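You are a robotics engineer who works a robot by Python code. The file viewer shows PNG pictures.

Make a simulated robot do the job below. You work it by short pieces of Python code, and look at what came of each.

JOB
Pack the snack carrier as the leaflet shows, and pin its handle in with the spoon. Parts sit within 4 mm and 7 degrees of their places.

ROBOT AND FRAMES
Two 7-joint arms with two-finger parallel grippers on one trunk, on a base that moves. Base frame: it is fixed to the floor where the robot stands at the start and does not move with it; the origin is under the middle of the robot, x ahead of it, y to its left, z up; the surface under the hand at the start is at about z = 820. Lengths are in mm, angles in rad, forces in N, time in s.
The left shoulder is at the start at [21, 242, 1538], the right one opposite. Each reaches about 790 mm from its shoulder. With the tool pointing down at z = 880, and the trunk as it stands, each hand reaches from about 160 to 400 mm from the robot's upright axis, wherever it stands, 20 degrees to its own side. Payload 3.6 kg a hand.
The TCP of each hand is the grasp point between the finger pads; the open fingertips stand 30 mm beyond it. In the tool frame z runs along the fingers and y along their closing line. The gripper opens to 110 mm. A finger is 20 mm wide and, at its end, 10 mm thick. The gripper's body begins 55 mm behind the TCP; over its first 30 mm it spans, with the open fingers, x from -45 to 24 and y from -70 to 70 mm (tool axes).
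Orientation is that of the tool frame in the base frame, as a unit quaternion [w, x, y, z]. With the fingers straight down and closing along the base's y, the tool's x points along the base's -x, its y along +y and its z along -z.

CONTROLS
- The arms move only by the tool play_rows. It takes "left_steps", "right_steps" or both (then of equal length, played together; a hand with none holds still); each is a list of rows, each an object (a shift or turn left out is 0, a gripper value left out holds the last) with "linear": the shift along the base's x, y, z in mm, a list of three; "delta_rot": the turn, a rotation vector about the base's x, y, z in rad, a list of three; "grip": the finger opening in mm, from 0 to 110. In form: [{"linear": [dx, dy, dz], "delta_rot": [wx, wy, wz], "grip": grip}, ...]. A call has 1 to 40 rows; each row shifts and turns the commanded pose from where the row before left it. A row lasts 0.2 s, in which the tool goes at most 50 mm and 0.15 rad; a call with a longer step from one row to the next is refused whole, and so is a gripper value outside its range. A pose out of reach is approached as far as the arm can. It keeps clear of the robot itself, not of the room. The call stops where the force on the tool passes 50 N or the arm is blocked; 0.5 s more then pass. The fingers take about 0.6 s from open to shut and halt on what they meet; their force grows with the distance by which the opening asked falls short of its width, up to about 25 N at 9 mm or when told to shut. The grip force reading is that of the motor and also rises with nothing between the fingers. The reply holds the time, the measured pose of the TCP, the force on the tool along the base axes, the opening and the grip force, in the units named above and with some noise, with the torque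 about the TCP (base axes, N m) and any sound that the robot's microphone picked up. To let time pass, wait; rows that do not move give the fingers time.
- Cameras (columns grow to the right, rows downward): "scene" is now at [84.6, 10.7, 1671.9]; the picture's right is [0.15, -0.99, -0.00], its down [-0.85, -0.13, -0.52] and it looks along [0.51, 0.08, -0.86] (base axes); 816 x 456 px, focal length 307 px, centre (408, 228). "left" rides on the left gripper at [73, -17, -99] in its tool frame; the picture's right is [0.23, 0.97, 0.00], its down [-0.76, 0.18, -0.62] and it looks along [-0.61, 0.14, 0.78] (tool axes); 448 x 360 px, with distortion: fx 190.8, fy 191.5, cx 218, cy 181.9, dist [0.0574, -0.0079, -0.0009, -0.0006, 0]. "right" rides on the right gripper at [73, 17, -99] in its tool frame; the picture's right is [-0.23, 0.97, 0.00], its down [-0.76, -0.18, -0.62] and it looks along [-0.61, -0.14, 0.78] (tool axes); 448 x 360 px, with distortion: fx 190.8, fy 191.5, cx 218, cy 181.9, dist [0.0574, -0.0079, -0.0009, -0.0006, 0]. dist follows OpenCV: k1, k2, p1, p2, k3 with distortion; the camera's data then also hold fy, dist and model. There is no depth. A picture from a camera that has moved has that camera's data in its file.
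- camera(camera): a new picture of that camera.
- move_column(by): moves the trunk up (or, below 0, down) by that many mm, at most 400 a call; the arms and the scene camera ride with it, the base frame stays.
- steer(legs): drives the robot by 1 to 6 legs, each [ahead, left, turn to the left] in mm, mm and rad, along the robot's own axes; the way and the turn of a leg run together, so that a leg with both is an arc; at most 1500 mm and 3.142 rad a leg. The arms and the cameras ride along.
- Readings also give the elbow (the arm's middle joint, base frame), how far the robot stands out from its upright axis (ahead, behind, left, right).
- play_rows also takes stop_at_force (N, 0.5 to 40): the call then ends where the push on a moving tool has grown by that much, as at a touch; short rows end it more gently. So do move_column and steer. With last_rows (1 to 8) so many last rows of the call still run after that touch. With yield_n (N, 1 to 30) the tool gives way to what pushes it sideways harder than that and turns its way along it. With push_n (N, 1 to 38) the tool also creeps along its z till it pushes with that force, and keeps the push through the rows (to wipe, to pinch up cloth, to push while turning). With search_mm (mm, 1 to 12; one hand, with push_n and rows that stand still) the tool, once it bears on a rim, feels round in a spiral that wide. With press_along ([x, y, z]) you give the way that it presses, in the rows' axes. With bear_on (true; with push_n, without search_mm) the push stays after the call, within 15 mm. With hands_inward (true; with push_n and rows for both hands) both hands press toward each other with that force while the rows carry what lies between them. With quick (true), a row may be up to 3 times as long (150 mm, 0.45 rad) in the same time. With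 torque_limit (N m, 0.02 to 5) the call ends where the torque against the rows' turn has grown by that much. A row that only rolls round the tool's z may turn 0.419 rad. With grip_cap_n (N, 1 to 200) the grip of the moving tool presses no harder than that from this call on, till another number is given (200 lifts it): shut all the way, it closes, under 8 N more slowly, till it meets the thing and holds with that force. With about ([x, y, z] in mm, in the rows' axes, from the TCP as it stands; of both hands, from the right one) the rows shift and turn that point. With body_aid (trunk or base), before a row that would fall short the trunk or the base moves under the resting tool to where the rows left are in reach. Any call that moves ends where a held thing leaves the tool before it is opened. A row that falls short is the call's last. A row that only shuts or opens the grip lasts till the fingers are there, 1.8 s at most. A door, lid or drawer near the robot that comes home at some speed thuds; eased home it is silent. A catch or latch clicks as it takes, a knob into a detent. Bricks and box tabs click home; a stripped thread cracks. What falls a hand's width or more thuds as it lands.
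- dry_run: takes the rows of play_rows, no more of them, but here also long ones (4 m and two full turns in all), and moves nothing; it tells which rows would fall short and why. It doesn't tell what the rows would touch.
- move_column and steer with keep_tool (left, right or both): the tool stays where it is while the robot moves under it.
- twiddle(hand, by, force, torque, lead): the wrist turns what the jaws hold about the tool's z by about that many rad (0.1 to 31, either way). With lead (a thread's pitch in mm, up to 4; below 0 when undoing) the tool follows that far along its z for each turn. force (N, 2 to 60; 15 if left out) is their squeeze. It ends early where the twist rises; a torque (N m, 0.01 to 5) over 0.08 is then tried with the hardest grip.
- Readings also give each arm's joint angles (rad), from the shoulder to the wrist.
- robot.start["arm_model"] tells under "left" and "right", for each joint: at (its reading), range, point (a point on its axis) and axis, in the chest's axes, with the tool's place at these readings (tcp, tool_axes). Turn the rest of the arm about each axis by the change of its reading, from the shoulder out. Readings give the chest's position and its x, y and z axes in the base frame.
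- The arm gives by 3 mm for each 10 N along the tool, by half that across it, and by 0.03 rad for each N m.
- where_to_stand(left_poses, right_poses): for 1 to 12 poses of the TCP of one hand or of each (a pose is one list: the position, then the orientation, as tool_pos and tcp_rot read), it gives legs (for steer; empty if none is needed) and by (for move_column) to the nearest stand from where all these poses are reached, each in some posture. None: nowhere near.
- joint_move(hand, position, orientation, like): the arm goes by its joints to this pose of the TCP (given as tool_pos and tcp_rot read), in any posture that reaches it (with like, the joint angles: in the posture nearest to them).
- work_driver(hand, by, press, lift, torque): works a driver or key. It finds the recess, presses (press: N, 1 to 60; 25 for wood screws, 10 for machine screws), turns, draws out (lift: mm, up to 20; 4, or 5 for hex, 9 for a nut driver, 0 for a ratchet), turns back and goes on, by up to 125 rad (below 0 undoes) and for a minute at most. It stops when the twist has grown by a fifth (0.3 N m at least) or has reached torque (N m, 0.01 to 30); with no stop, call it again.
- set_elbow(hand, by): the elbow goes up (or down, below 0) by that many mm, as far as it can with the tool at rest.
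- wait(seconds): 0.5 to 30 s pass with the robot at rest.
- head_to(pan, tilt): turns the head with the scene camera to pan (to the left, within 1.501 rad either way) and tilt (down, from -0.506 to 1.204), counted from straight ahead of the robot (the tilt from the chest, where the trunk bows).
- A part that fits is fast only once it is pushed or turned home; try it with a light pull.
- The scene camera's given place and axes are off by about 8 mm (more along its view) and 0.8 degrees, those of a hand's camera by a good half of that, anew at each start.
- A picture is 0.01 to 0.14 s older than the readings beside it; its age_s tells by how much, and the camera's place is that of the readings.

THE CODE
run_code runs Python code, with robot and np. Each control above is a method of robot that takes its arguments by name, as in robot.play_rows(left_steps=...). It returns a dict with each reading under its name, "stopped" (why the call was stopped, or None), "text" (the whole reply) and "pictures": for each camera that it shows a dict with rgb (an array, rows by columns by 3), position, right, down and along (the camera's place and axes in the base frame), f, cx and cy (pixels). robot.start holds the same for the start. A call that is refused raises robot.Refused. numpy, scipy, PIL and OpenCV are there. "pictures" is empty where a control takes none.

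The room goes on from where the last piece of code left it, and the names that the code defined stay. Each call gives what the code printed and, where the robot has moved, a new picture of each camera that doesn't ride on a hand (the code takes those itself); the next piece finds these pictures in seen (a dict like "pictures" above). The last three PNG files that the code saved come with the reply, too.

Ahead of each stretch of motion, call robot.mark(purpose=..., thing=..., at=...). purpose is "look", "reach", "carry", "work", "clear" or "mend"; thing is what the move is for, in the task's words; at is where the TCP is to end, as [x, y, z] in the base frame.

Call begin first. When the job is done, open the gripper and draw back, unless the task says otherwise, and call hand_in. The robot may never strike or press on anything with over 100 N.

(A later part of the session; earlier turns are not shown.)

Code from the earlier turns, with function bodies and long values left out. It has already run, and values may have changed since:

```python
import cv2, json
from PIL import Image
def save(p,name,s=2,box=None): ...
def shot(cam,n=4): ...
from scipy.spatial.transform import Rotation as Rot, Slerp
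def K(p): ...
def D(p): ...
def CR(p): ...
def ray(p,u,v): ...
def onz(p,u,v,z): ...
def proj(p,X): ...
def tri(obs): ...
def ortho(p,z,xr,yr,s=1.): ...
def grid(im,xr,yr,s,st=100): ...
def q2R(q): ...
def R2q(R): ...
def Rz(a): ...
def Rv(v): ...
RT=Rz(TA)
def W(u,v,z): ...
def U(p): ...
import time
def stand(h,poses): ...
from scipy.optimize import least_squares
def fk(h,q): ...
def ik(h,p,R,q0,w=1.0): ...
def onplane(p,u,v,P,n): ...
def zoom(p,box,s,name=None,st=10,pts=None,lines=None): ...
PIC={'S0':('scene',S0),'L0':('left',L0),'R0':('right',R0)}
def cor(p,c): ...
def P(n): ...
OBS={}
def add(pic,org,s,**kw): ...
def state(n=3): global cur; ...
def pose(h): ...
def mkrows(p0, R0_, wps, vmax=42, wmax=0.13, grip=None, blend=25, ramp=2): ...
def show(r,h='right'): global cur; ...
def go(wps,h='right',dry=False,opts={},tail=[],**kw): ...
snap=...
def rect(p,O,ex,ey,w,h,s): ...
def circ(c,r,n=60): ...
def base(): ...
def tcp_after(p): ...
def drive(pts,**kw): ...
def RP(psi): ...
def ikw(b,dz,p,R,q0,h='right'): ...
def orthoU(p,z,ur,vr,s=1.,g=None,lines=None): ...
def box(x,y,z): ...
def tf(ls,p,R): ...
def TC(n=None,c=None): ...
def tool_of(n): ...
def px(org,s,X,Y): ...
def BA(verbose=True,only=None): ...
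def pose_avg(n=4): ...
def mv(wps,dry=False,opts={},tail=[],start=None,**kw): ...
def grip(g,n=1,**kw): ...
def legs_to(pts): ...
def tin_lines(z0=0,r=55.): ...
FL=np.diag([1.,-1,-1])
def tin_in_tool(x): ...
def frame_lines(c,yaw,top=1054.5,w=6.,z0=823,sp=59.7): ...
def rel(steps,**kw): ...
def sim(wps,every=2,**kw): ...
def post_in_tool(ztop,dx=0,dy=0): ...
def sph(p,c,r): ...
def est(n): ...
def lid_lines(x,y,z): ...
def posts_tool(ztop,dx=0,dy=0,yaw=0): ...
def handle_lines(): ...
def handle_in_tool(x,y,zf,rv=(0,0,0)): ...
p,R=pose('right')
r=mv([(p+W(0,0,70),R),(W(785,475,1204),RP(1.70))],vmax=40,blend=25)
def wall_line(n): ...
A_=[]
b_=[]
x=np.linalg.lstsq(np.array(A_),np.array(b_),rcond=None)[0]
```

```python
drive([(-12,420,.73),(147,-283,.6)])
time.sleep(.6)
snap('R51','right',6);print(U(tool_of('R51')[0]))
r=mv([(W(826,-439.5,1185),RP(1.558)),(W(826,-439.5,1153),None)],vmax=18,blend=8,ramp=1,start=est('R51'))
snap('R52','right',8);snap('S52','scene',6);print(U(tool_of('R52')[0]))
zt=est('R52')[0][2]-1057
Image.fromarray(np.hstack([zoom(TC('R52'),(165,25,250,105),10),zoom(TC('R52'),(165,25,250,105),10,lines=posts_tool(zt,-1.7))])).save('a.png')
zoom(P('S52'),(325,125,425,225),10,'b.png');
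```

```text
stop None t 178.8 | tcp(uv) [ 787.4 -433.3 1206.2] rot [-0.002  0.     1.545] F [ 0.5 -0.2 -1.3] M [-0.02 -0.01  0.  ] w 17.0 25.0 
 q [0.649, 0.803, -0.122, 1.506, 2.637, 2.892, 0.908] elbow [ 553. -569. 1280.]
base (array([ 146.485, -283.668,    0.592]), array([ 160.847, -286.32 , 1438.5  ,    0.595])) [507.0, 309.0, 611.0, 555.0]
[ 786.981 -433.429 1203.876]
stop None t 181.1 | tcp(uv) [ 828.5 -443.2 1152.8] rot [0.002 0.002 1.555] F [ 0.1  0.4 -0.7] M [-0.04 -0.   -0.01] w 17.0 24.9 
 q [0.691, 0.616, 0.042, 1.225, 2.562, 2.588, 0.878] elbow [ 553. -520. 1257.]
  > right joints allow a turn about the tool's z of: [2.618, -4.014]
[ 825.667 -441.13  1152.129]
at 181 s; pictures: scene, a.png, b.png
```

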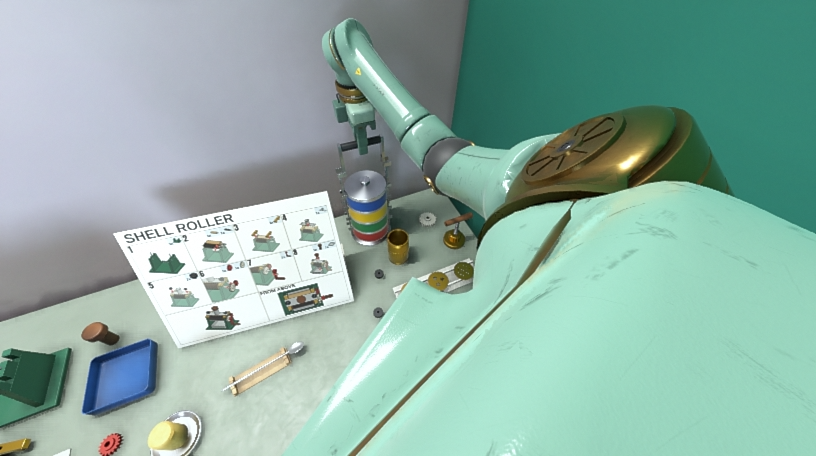

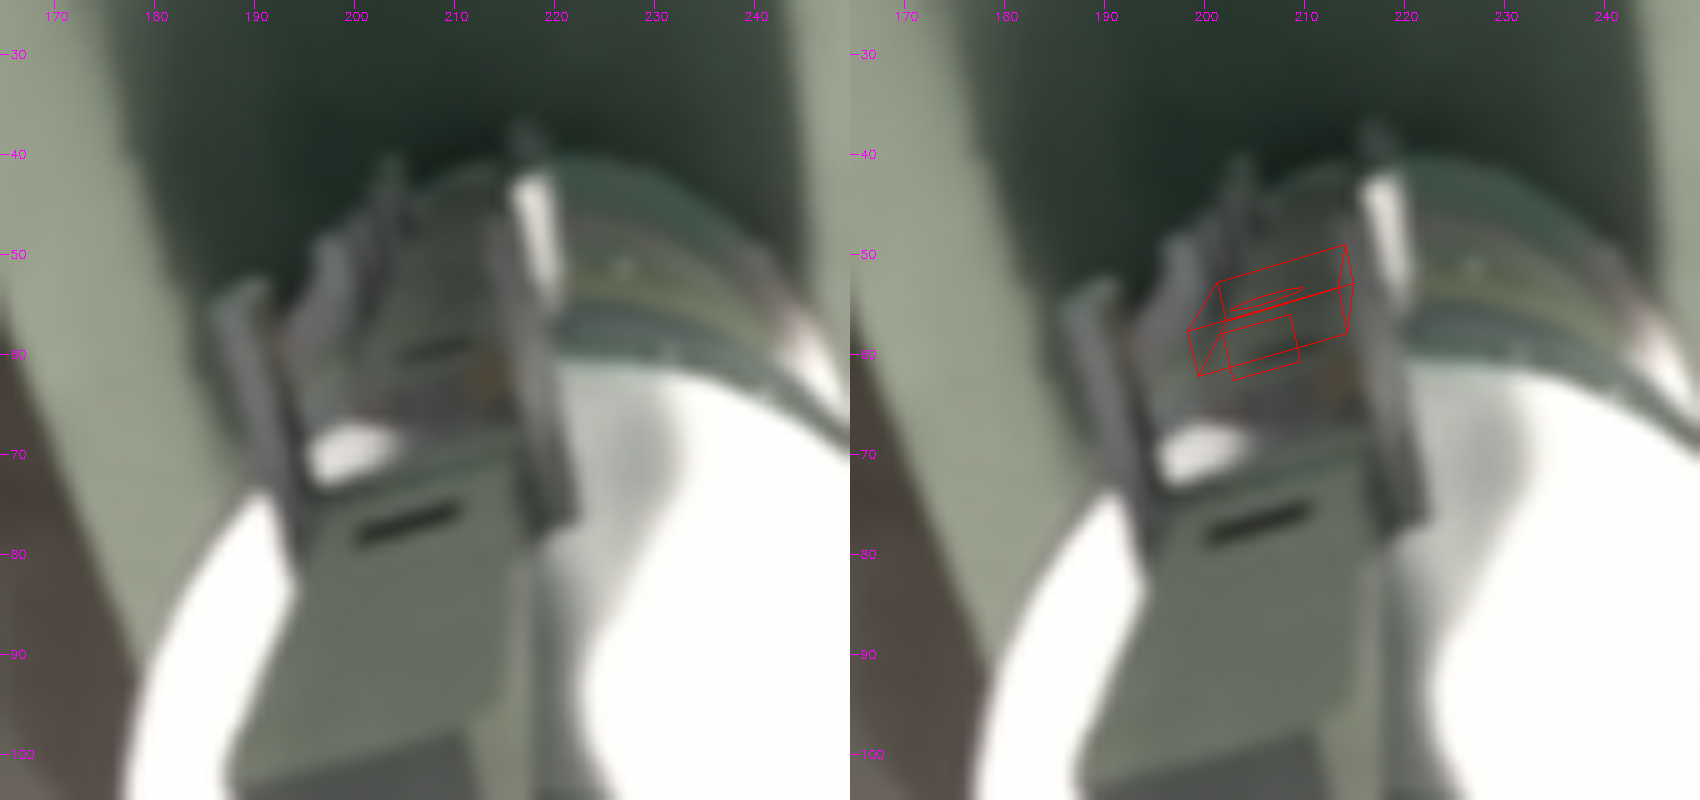

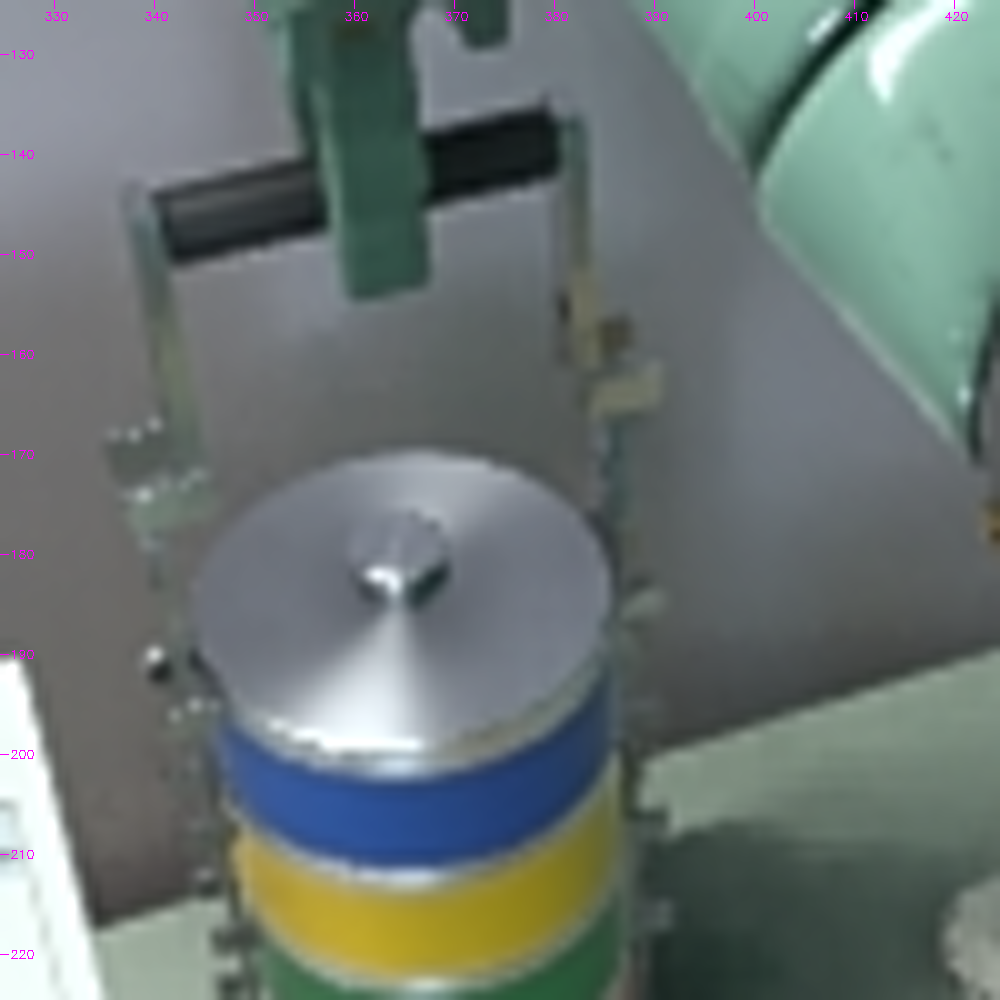

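```python
def tz(u,v,z): return onz(TC(),u,v,z)
print('hole in tool',tz(208.3,59.8,1152.4-1039))
lidpts=np.array([tz(*px((165,25),10,X,Y),1152.4-1012) for X,Y in[(125,790),(140,660),(190,560),(255,497),(570,360),(660,363),(750,392),(840,455)]])
s=least_squares(lambda c:np.linalg.norm(lidpts[:,:2]-c,axis=1)-54.5,[0,0]);print('lid',s.x,s.fun)
for z in(1055,1057):
    a=U(onz(P('R24'),*OBS['pR']['R24'],z));b=U(onz(P('R24'),*OBS['pL']['R24'],z));print('R24',a,b,np.linalg.norm(a-b),np.arctan2(a[0]-b[0],b[1]-a[1]))
    print('R45',U(onz(P('R45'),*OBS['pL']['R45'],z)),'R11',U(onz(P('R11'),*OBS['pL']['R11'],z)))
Image.fromarray(np.vstack([orthoU(P(n),1056,(805,850),(-515,-365),8,10) for n in('R25','R45','R24')])).save('a.png')
```

```text
hole in tool [ 55.332   0.855 113.4  ]
lid [-3.721 -0.415] [-0.468  0.711  0.504 -0.708 -0.449  0.189  0.351 -0.086]
R24 [ 824.041 -496.145 1055.   ] [ 826.099 -378.174 1055.   ] 117.98877479512248 -0.017445492980339622
R45 [ 828.441 -378.099 1055.   ] R11 [ 828.534 -379.295 1055.   ]
R24 [ 822.974 -496.429 1057.   ] [ 825.003 -380.153 1057.   ] 116.29363558026137 -0.017445492980339178
R45 [ 828.003 -379.04  1057.   ] R11 [ 827.356 -379.407 1057.   ]
at 181 s; pictures: a.png
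```

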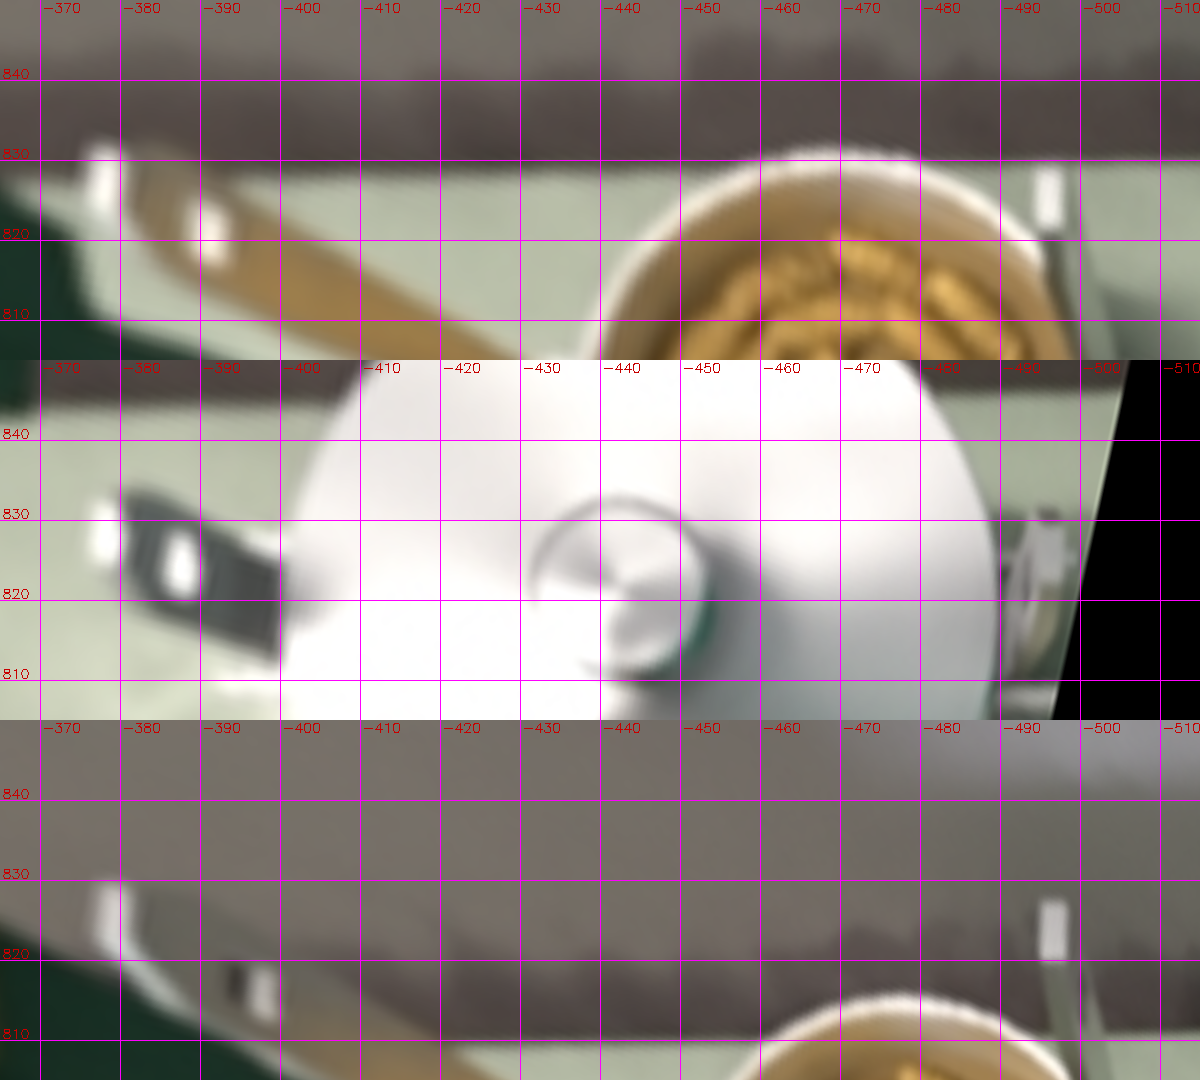

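```python
r=rel([(-.6,2.2,-2)]+[(0,0,-10)]*4,stop_at_force=3)
snap('R53','right',8);snap('S53','scene',6);print(U(tool_of('R53')[0]))
def posts_tool(ztop,dx=0,dy=0,yaw=0):
    L=[]
    for s in(-1,1):
        L+=box([s*57.5,s*60.5],[-7.5,7.5],[ztop+8,ztop+45])+box([s*57.5,s*60.5],[-3.5,3.5],[ztop,ztop])
        x=60.5 if s>0 else -57.5;L+=box([x,x],[-3.5,3.5],[ztop+13.5,ztop+20.5])
    return tf(L,np.array([dx,dy,0]),Rz(yaw))
zt=est('R53')[0][2]-1056
Image.fromarray(np.hstack([zoom(TC('R53'),(165,25,250,105),10),zoom(TC('R53'),(165,25,250,105),10,lines=posts_tool(zt,-1.7))])).save('a.png')
zoom(P('S53'),(325,130,415,220),10,'b.png');
```

```text
stop None t 183.3 | tcp(uv) [ 826.1 -436.3 1111. ] rot [0.005 0.002 1.555] F [-0.9  0.1 -1. ] M [-0.01  0.01 -0.03] w 17.0 24.9 
 q [0.654, 0.515, 0.141, 1.166, 2.538, 2.428, 0.923] elbow [ 544. -498. 1237.]
  > right joints allow a turn about the tool's z of: [2.443, -4.014]
[ 825.428 -435.841 1109.546]
at 183 s; pictures: scene, a.png, b.png
```

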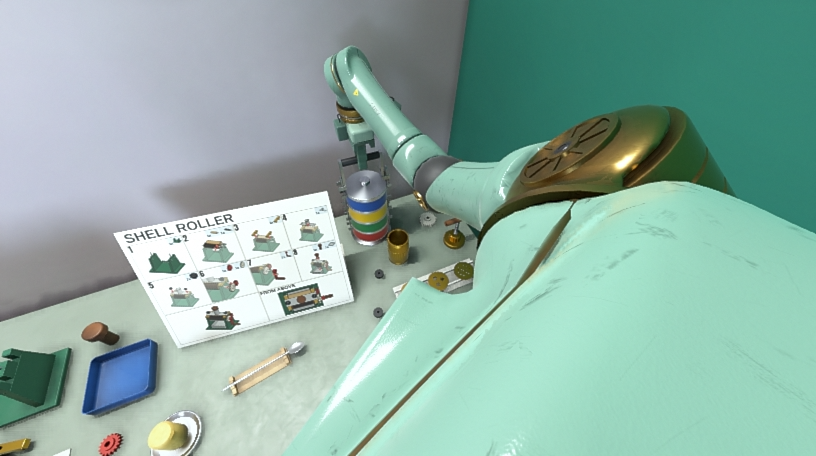

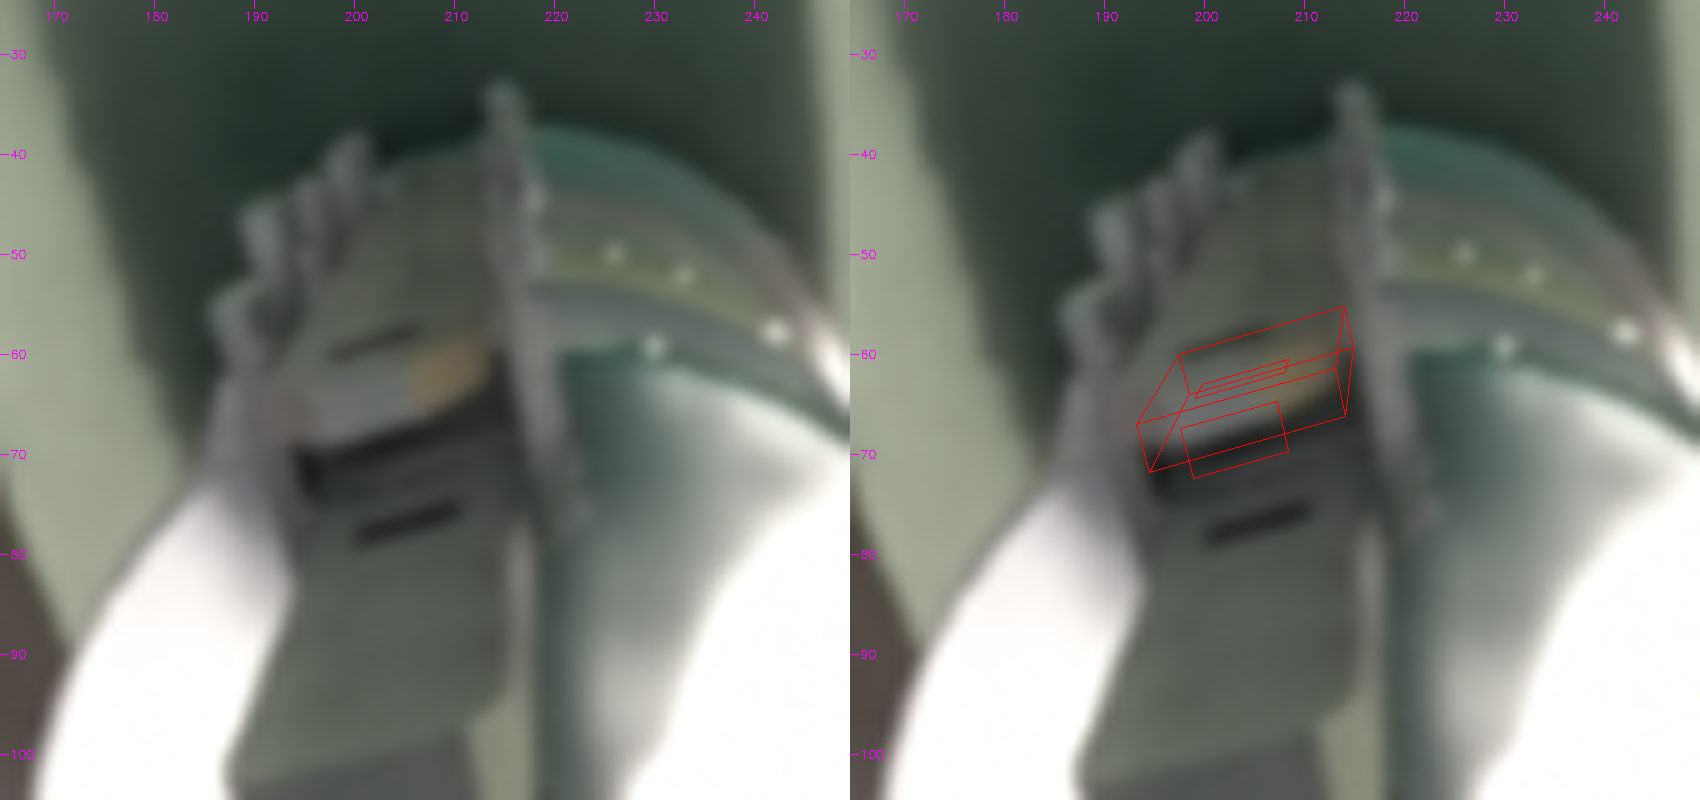

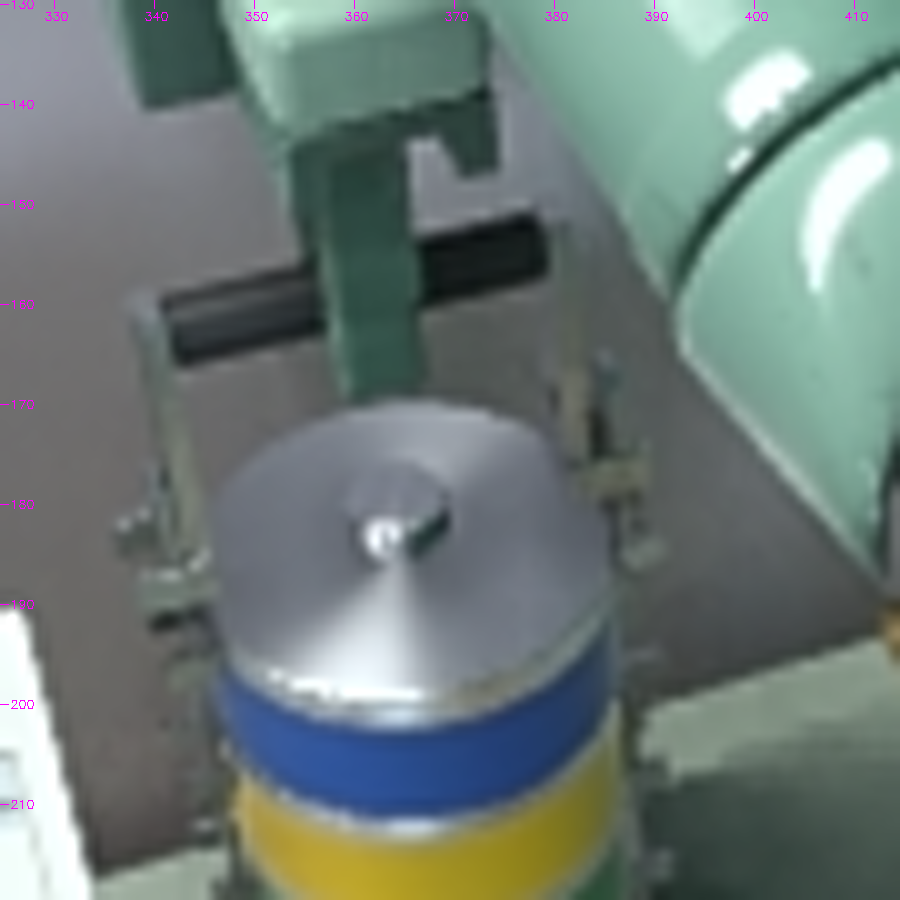

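```python
r=rel([(0,-2.1,-3),(0,0,-4),(0,0,-3),(0,0,-2),(0,0,-2),(0,0,-1.5)],stop_at_force=3)
snap('R54','right',8);snap('S54','scene',6);print(U(tool_of('R54')[0]))
zt=est('R54')[0][2]-1056
Image.fromarray(np.hstack([zoom(TC('R54'),(165,25,250,105),10),zoom(TC('R54'),(165,25,250,105),10,lines=posts_tool(zt,-1.7))])).save('a.png')
zoom(P('S54'),(325,130,415,220),10,'b.png');
```

```text
stop stopped in row 5 (right hand): the force on the tool changed by as much as was asked; the commanded pose now lies on the row's line, as far along as the tool got t 184.9 | tcp(uv) [ 825.3 -439.3 1098.5] rot [0.002 0.002 1.555] F [ 0.3  1.  -0.9] M [ 0.    0.   -0.02] w 17.0 24.9 
 q [0.651, 0.457, 0.234, 1.152, 2.445, 2.405, 0.869] elbow [ 538. -487. 1229.]
  > right joints allow a turn about the tool's z of: [2.443, -4.014]
  > stopped in row 5 (right hand): the force on the tool changed by as much as was asked; the commanded pose now lies on the row's line, as far along as the tool got
[ 824.532 -440.568 1099.341]
at 185 s; pictures: scene, a.png, b.png
```

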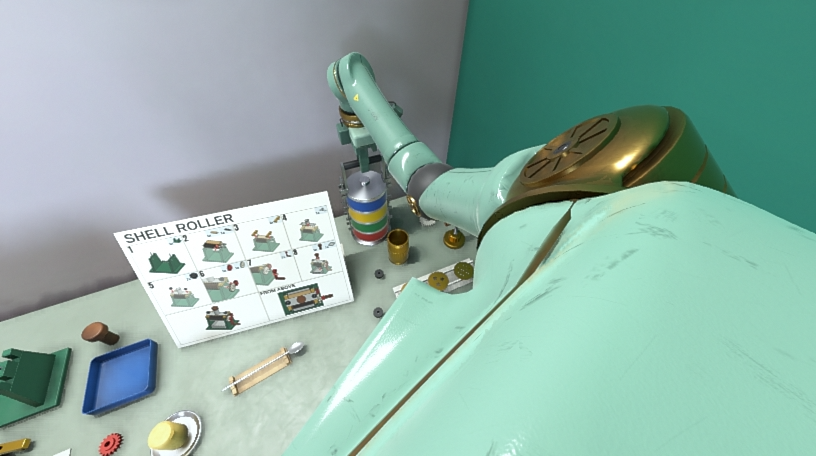

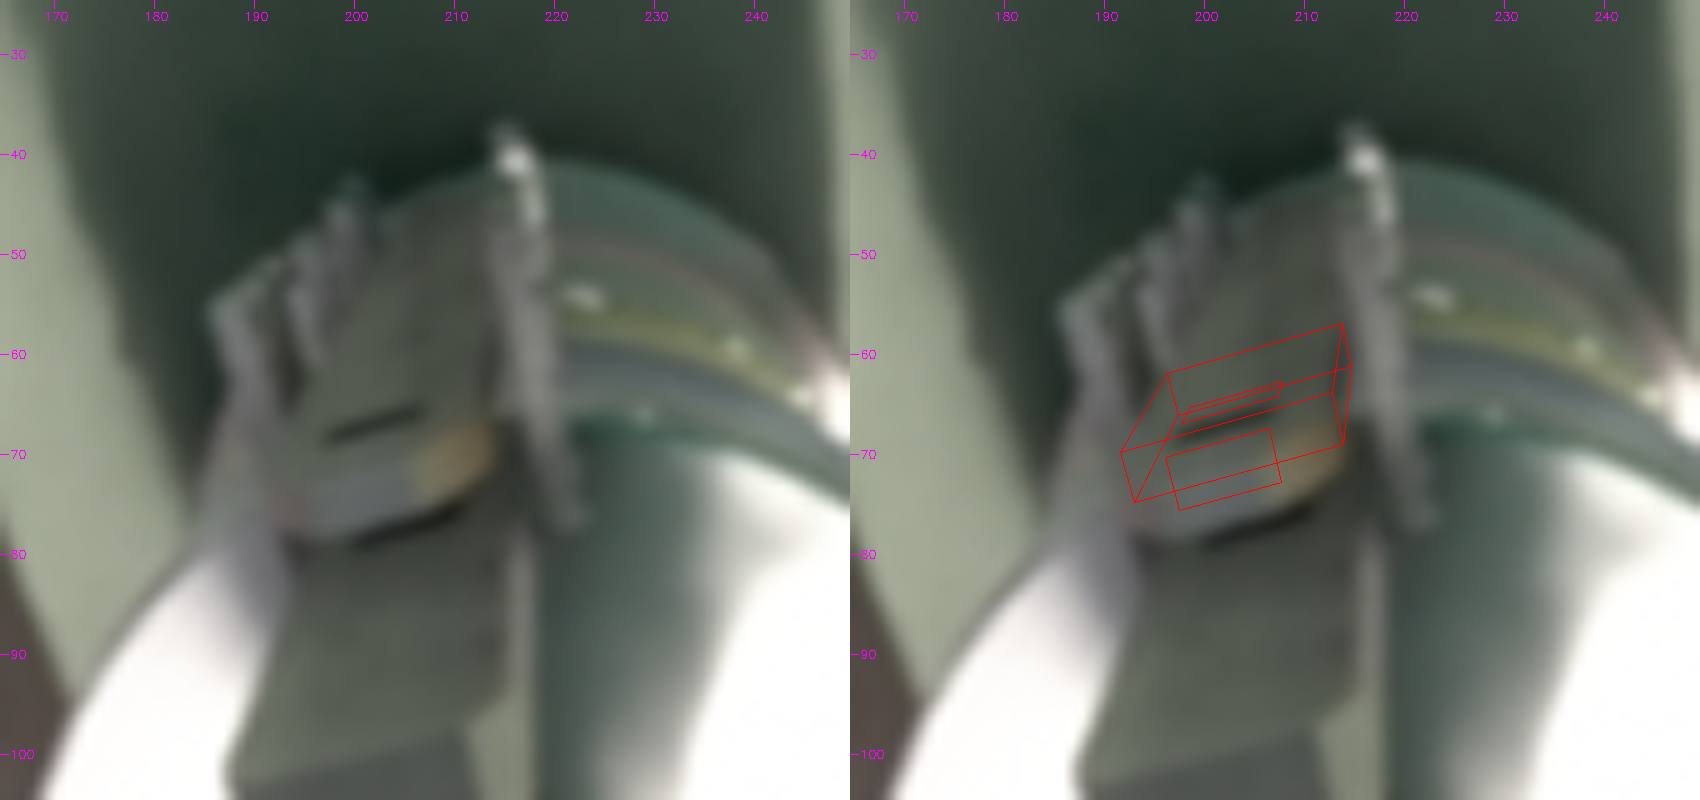

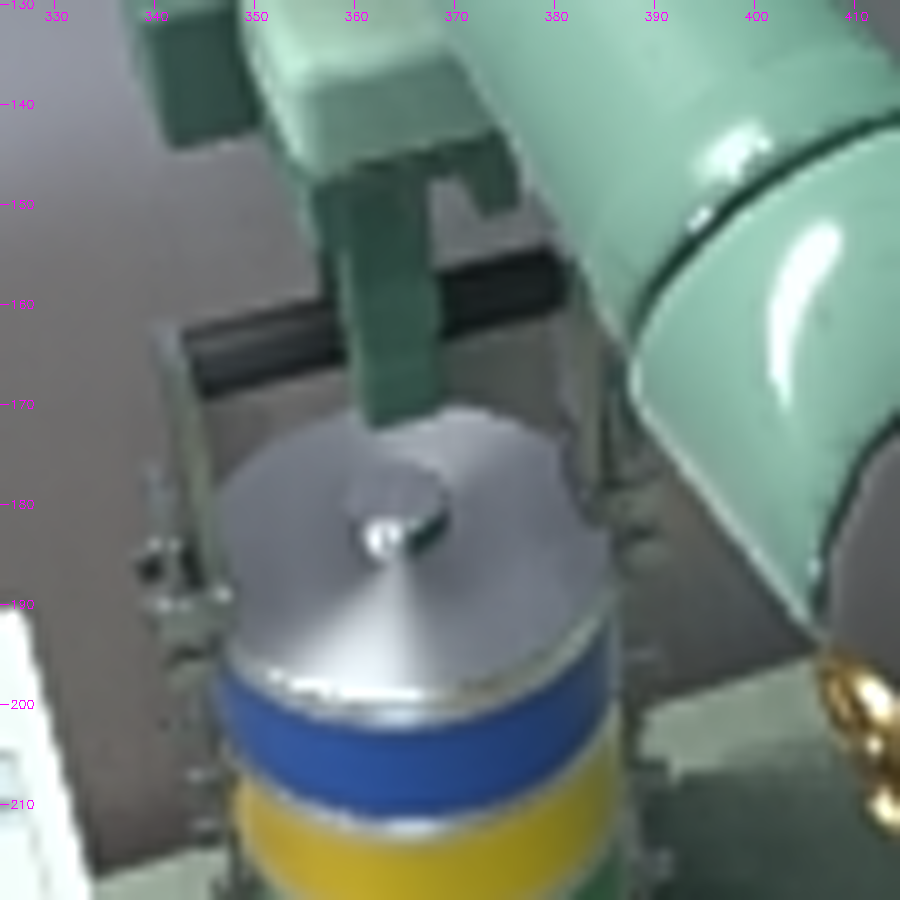

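```python
print('post hole',tz(202,67,59.7),tz(196.8,68.8,59.7),tz(207,65.3,59.7),'handle hole',tz(205.3,77.1,59.7),tz(200,78.8,59.7),tz(210.8,75.5,59.7))
robot.mark(purpose='clear',thing='handle',at=W(825,-440,1150).round().tolist())
r=rel([(0,0,0,None,40)])
snap('R55','right',8)
r=mv([(W(825,-440,1146),RP(1.555))],vmax=25,ramp=1)
snap('R56','right',8);snap('S56','scene',6)
Image.fromarray(np.hstack([zoom(TC(n),(165,35,275,230),5,lines=None) for n in('R55','R56')])).save('a.png')
Image.fromarray(np.vstack([orthoU(P(n),836,(495,585),(-190,20),4,10) for n in('R40','L0','S52','R11')])).save('b.png')
```

```text
post hole [57.652 -0.967 59.7  ] [57.456 -4.945 59.7  ] [57.815  2.813 59.7  ] handle hole [51.073 -0.386 59.7  ] [50.915 -4.538 59.7  ] [51.128  3.851 59.7  ]
stop None t 185.4 | tcp(uv) [ 825.5 -439.6 1099.4] rot [0.005 0.002 1.555] F [ 0.2 -0.  -0.1] M [-0.01  0.01  0.01] w 40.2 0.0 
 q [0.653, 0.457, 0.236, 1.147, 2.445, 2.403, 0.869] elbow [ 540. -485. 1233.]
  > left_mean force: [-0.43, -0.01, 0.31]
  > right_mean force: [-0.32, 0.05, 0.09]
  > right joints allow a turn about the tool's z of: [2.443, -4.014]
stop None t 186.5 | tcp(uv) [ 827.2 -440.  1147.7] rot [-0.002 -0.002  1.555] F [ 0.   0.6 -0.3] M [-0.04 -0.02  0.  ] w 40.2 0.2 
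 q [0.691, 0.545, 0.131, 1.223, 2.414, 2.616, 0.791] elbow [ 554. -500. 1252.]
  > right joints allow a turn about the tool's z of: [2.618, -4.014]
at 186 s; pictures: scene, a.png, b.png
```

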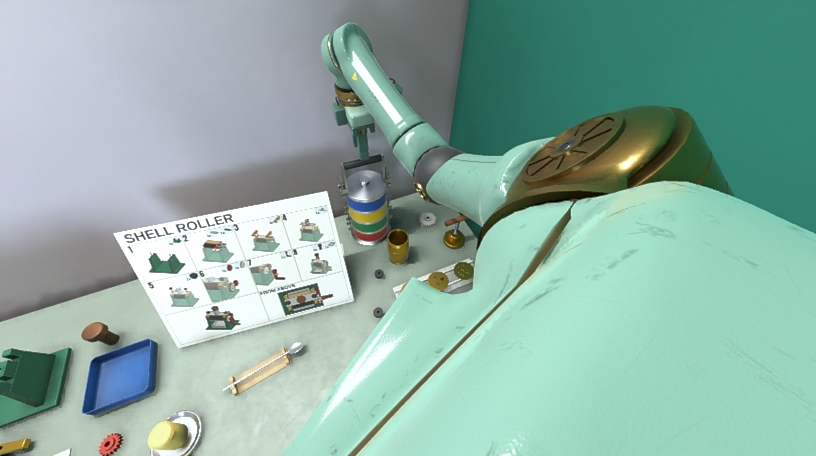

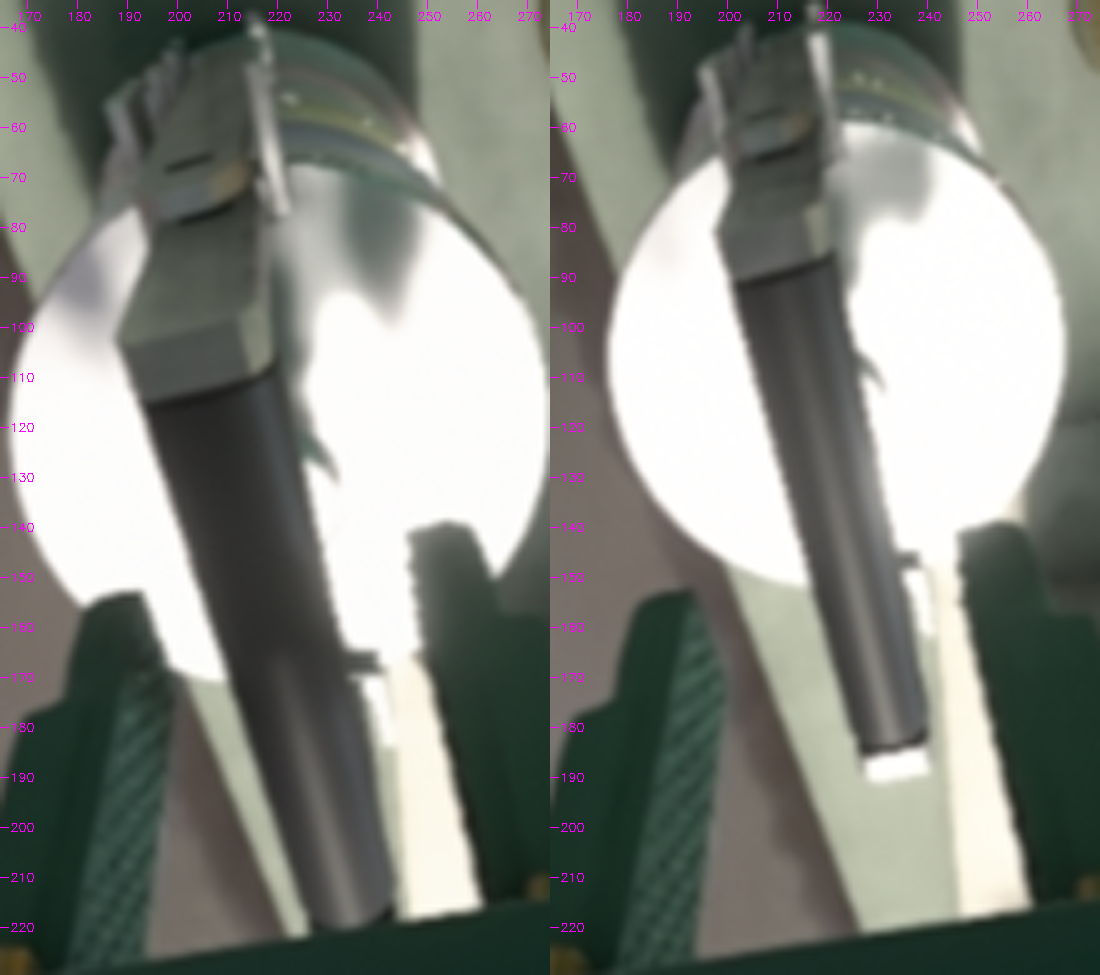

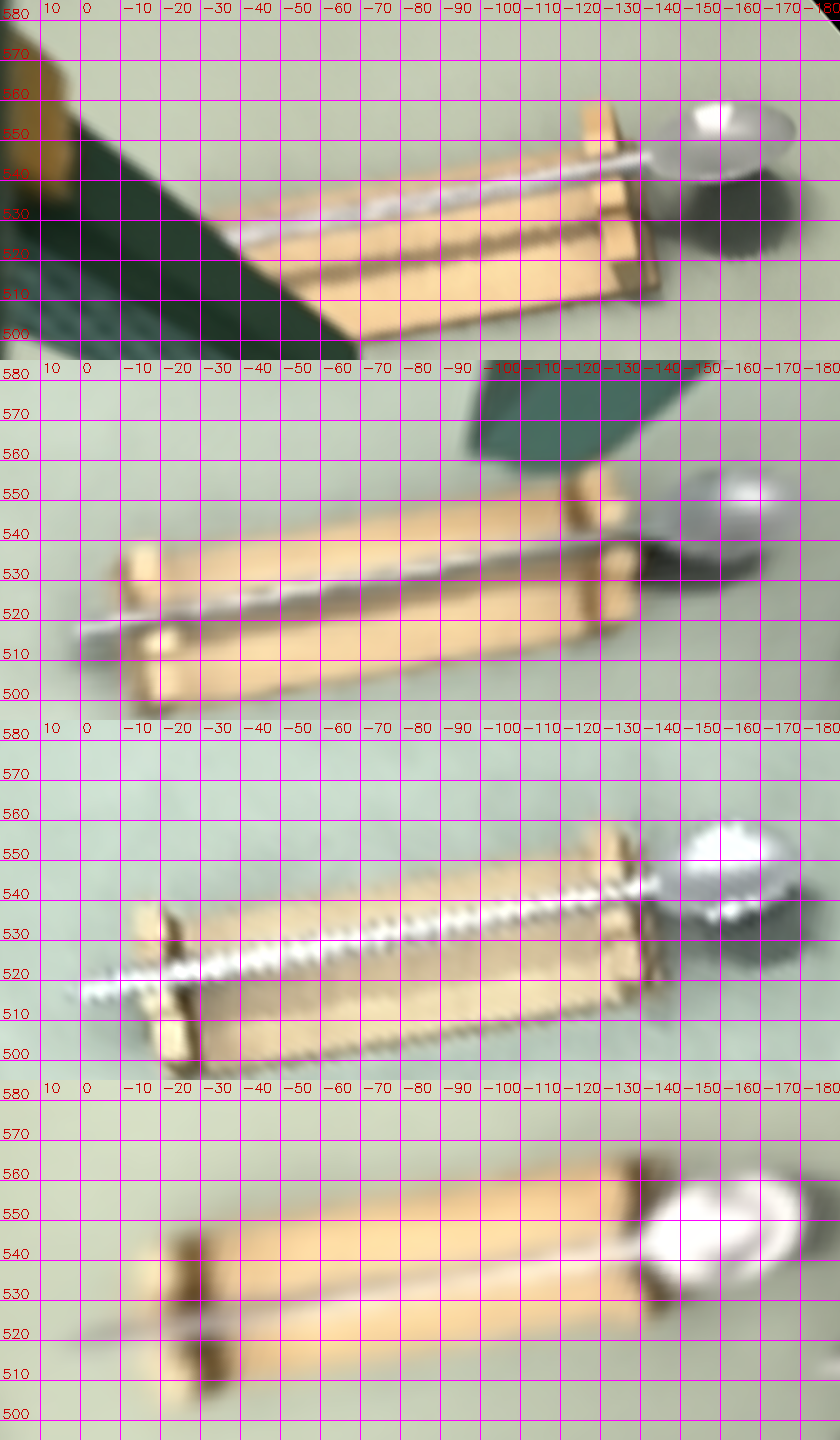

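```python
def spoon_frame(c,yaw,roll,pitch=0):
    # x toward the tip, z up; c = bowl centre in bench axes
    return W(*c),RT@Rz(np.pi/2+yaw)@Rv([0,-pitch,0])@Rv([roll,0,0])
def ell_outline(p,c,R,ax):
    M=R@np.diag(ax);e=np.linalg.solve(M,p['position']-c);n=e/np.linalg.norm(e);d=1/np.linalg.norm(e)
    a=np.cross(n,[1,0,0.]);a/=np.linalg.norm(a);b=np.cross(n,a);t=np.linspace(0,2*np.pi,50)
    return c+(n*d+np.sqrt(1-d*d)*(np.outer(np.cos(t),a)+np.outer(np.sin(t),b)))@M.T
def spoon_views(names,c,R,ax=(19,13,3),hw=28,s=8,name='a.png'):
    ims=[]
    for n in names:
        p=P(n);q=proj(p,c)[0];h=hw if np.linalg.norm(p['position']-c)<330 else hw//2
        x0=int(np.clip(q[0]-h,0,p['rgb'].shape[1]-2*h));y0=int(np.clip(q[1]-h,0,p['rgb'].shape[0]-2*h))
        im=zoom(p,(x0,y0,x0+2*h,y0+2*h),s*hw//h,lines=[ell_outline(p,c,R,ax),[c+R[:,0]*19,c+R[:,0]*164]]);cv2.putText(im,n,(30,45),0,.6,(0,0,255),1);ims.append(im)
    while len(ims)%4: ims.append(ims[-1]*0)
    Image.fromarray(np.vstack([np.hstack(ims[i:i+4]) for i in range(0,len(ims),4)])).save(name)
c,R=spoon_frame((547.5,-160.5,838),.175,.3);print(U(R[:,1]))
spoon_views(['R40','R39','R41','R33','R11','R12','R0','L0','S56','S13','S41','R2'],c,R)
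```

```text
[-0.941 -0.166  0.296]
Traceback (most recent call last):
  File "code75", line 18, in <module>
    spoon_views(['R40','R39','R41','R33','R11','R12','R0','L0','S56','S13','S41','R2'],c,R)
    ~~~~~~~~~~~^^^^^^^^^^^^^^^^^^^^^^^^^^^^^^^^^^^^^^^^^^^^^^^^^^^^^^^^^^^^^^^^^^^^^^^^^^^^
  File "code75", line 12, in spoon_views
    p=P(n);q=proj(p,c)[0];h=hw if np.linalg.norm(p['position']-c)<330 else hw//2
  File "code8", line 7, in P
    def P(n): return cor(PIC[n][1],COR[PIC[n][0]])
                         ~~~^^^
KeyError: 'S41'
at 186 s; pictures: none, as the robot has not moved
```

```python
spoon_views(['R40','R39','R41','R33','R11','R12','R0','L0','S56','S13','S42','R2'],c,R)
```

```text
at 186 s; pictures: a.png
```

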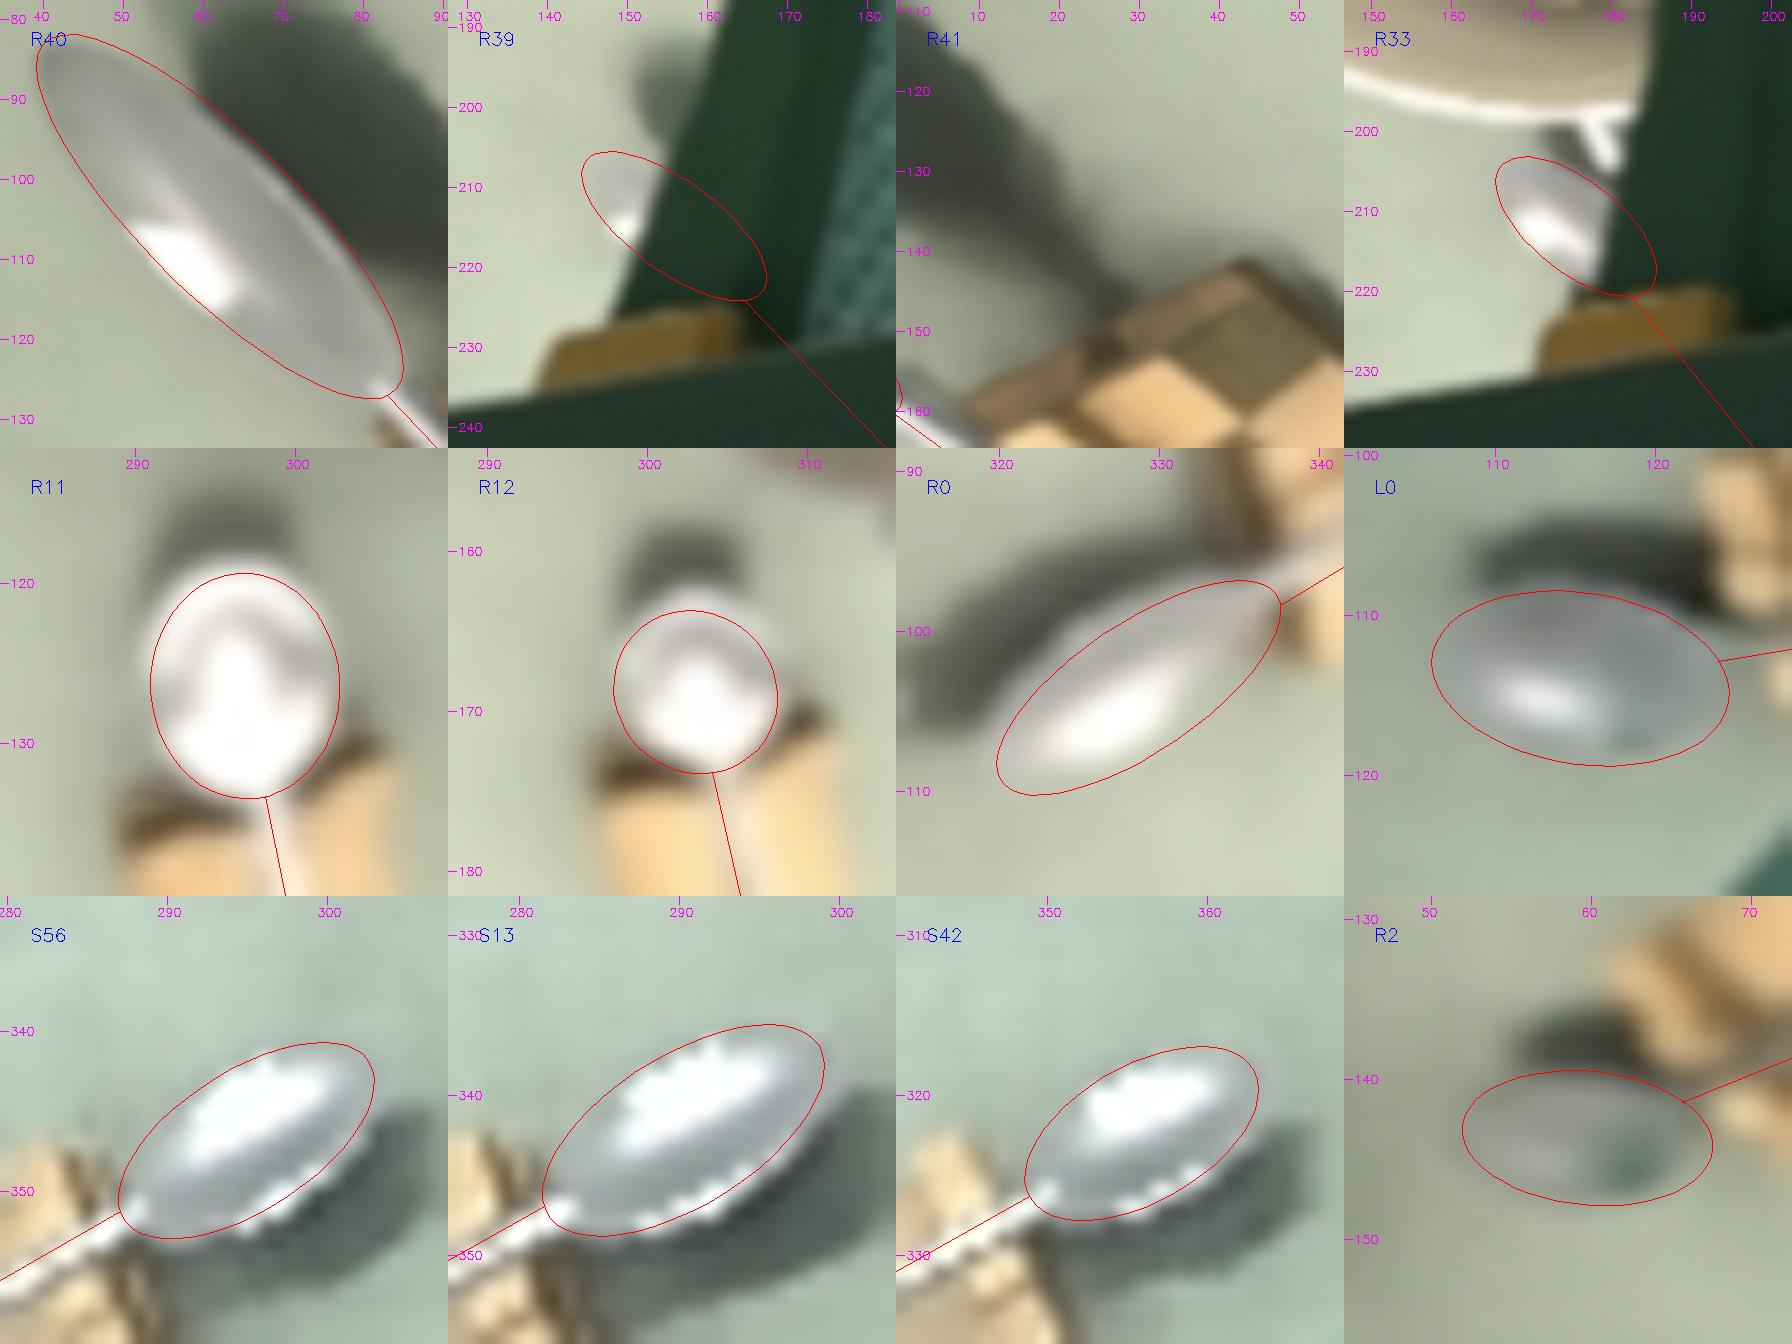

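```python
def spoon_grasp(c,yaw,roll,back=0,depth=23.5):
    cw,Rs=spoon_frame(c,yaw,roll);Rt=Rs@FL;return cw-Rt[:,2]*(depth+back),Rt
SC=(547.5,-160.5,838)
hp,hR=spoon_grasp(SC,.175,.28,35);gp,gR=spoon_grasp(SC,.175,.28)
print(U(hp),U(gp),RT.T@gR)
wp=[(W(760,-425,1150),RP(2.1)),(W(565,-215,985),RP(4.35)),(hp,hR)]
mv(wp+[(gp,gR)],dry=True,wmax=.145);sim(wp+[(gp,gR)],4,wmax=.145)
```

```text
[ 563.42  -157.685  894.222] [ 553.895 -159.369  860.585] [[-0.174  0.946 -0.272]
 [ 0.985  0.167 -0.048]
 [ 0.    -0.276 -0.961]]
27 every row is in reach
0 [ 821. -439. 1148.] [0.67 0.56 0.11 1.26 2.43 2.65 0.75] 0.0 elbow [ 557. -513. 1244.]
4 [ 759. -422. 1147.] [ 0.47  0.69 -0.02  1.6   2.64  2.75  0.46] 0.0 elbow [ 531. -565. 1230.]
8 [ 710. -371. 1107.] [ 0.37  0.62 -0.13  1.73  2.76  2.61  0.2 ] 0.0 elbow [ 508. -556. 1204.]
12 [ 661. -318. 1066.] [ 0.33  0.55 -0.3   1.79  2.84  2.44 -0.06] 0.0 elbow [ 490. -541. 1186.]
16 [ 612. -266. 1025.] [ 0.32  0.46 -0.47  1.76  2.86  2.28 -0.38] 0.0 elbow [ 473. -516. 1170.]
20 [ 566. -213.  981.] [ 0.33  0.33 -0.62  1.64  2.86  2.12 -0.75] 0.0 elbow [ 454. -479. 1156.]
24 [ 562. -161.  895.] [ 0.49 -0.02 -0.37  0.89  2.86  1.88 -1.45] 0.0 elbow [ 439. -365. 1171.]
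26 [ 554. -159.  861.] [ 0.54 -0.1  -0.27  0.64  2.86  1.67 -1.45] 0.0 elbow [ 438. -342. 1181.]
at 186 s; pictures: scene
```

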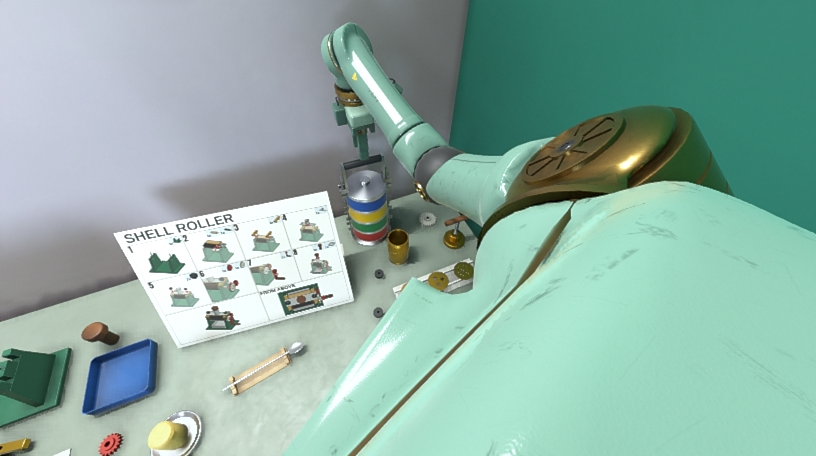

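```python
robot.mark(purpose='reach',thing='spoon',at=gp.round().tolist())
r=mv(wp,wmax=.145,grip=35,start=est('R56'))
time.sleep(.6)
snap('R57','right',8);snap('S57','scene',6);p,R=tool_of('R57');print(U(p),U(p-hp),Rot.from_matrix(RT.T@R@hR.T@RT).as_rotvec())
c,Rs=spoon_frame(SC,.175,.3);p=P('R57')
Image.fromarray(np.hstack([zoom(p,(150,0,290,200),6),zoom(p,(150,0,290,200),6,lines=[ell_outline(p,c,Rs,(19,13,3)),c+np.outer(np.linspace(19,100,9),Rs[:,0])])])).save('a.png')
```

```text
stop None t 192.7 | tcp(uv) [ 563.3 -156.3  893.1] rot [-0.235  0.2   -1.38 ] F [-0.2  0.6  0.2] M [-0.   -0.01  0.  ] w 34.9 0.0 
 q [0.501, -0.159, -0.068, 0.81, 2.58, 1.878, -1.613] elbow [ 412. -334. 1178.]
  > right joints allow a turn about the tool's z of: [0.873, -1.396]
[ 562.287 -155.935  893.484] [-1.133  1.75  -0.738] [0.    0.005 0.004]
at 193 s; pictures: scene, a.png
```

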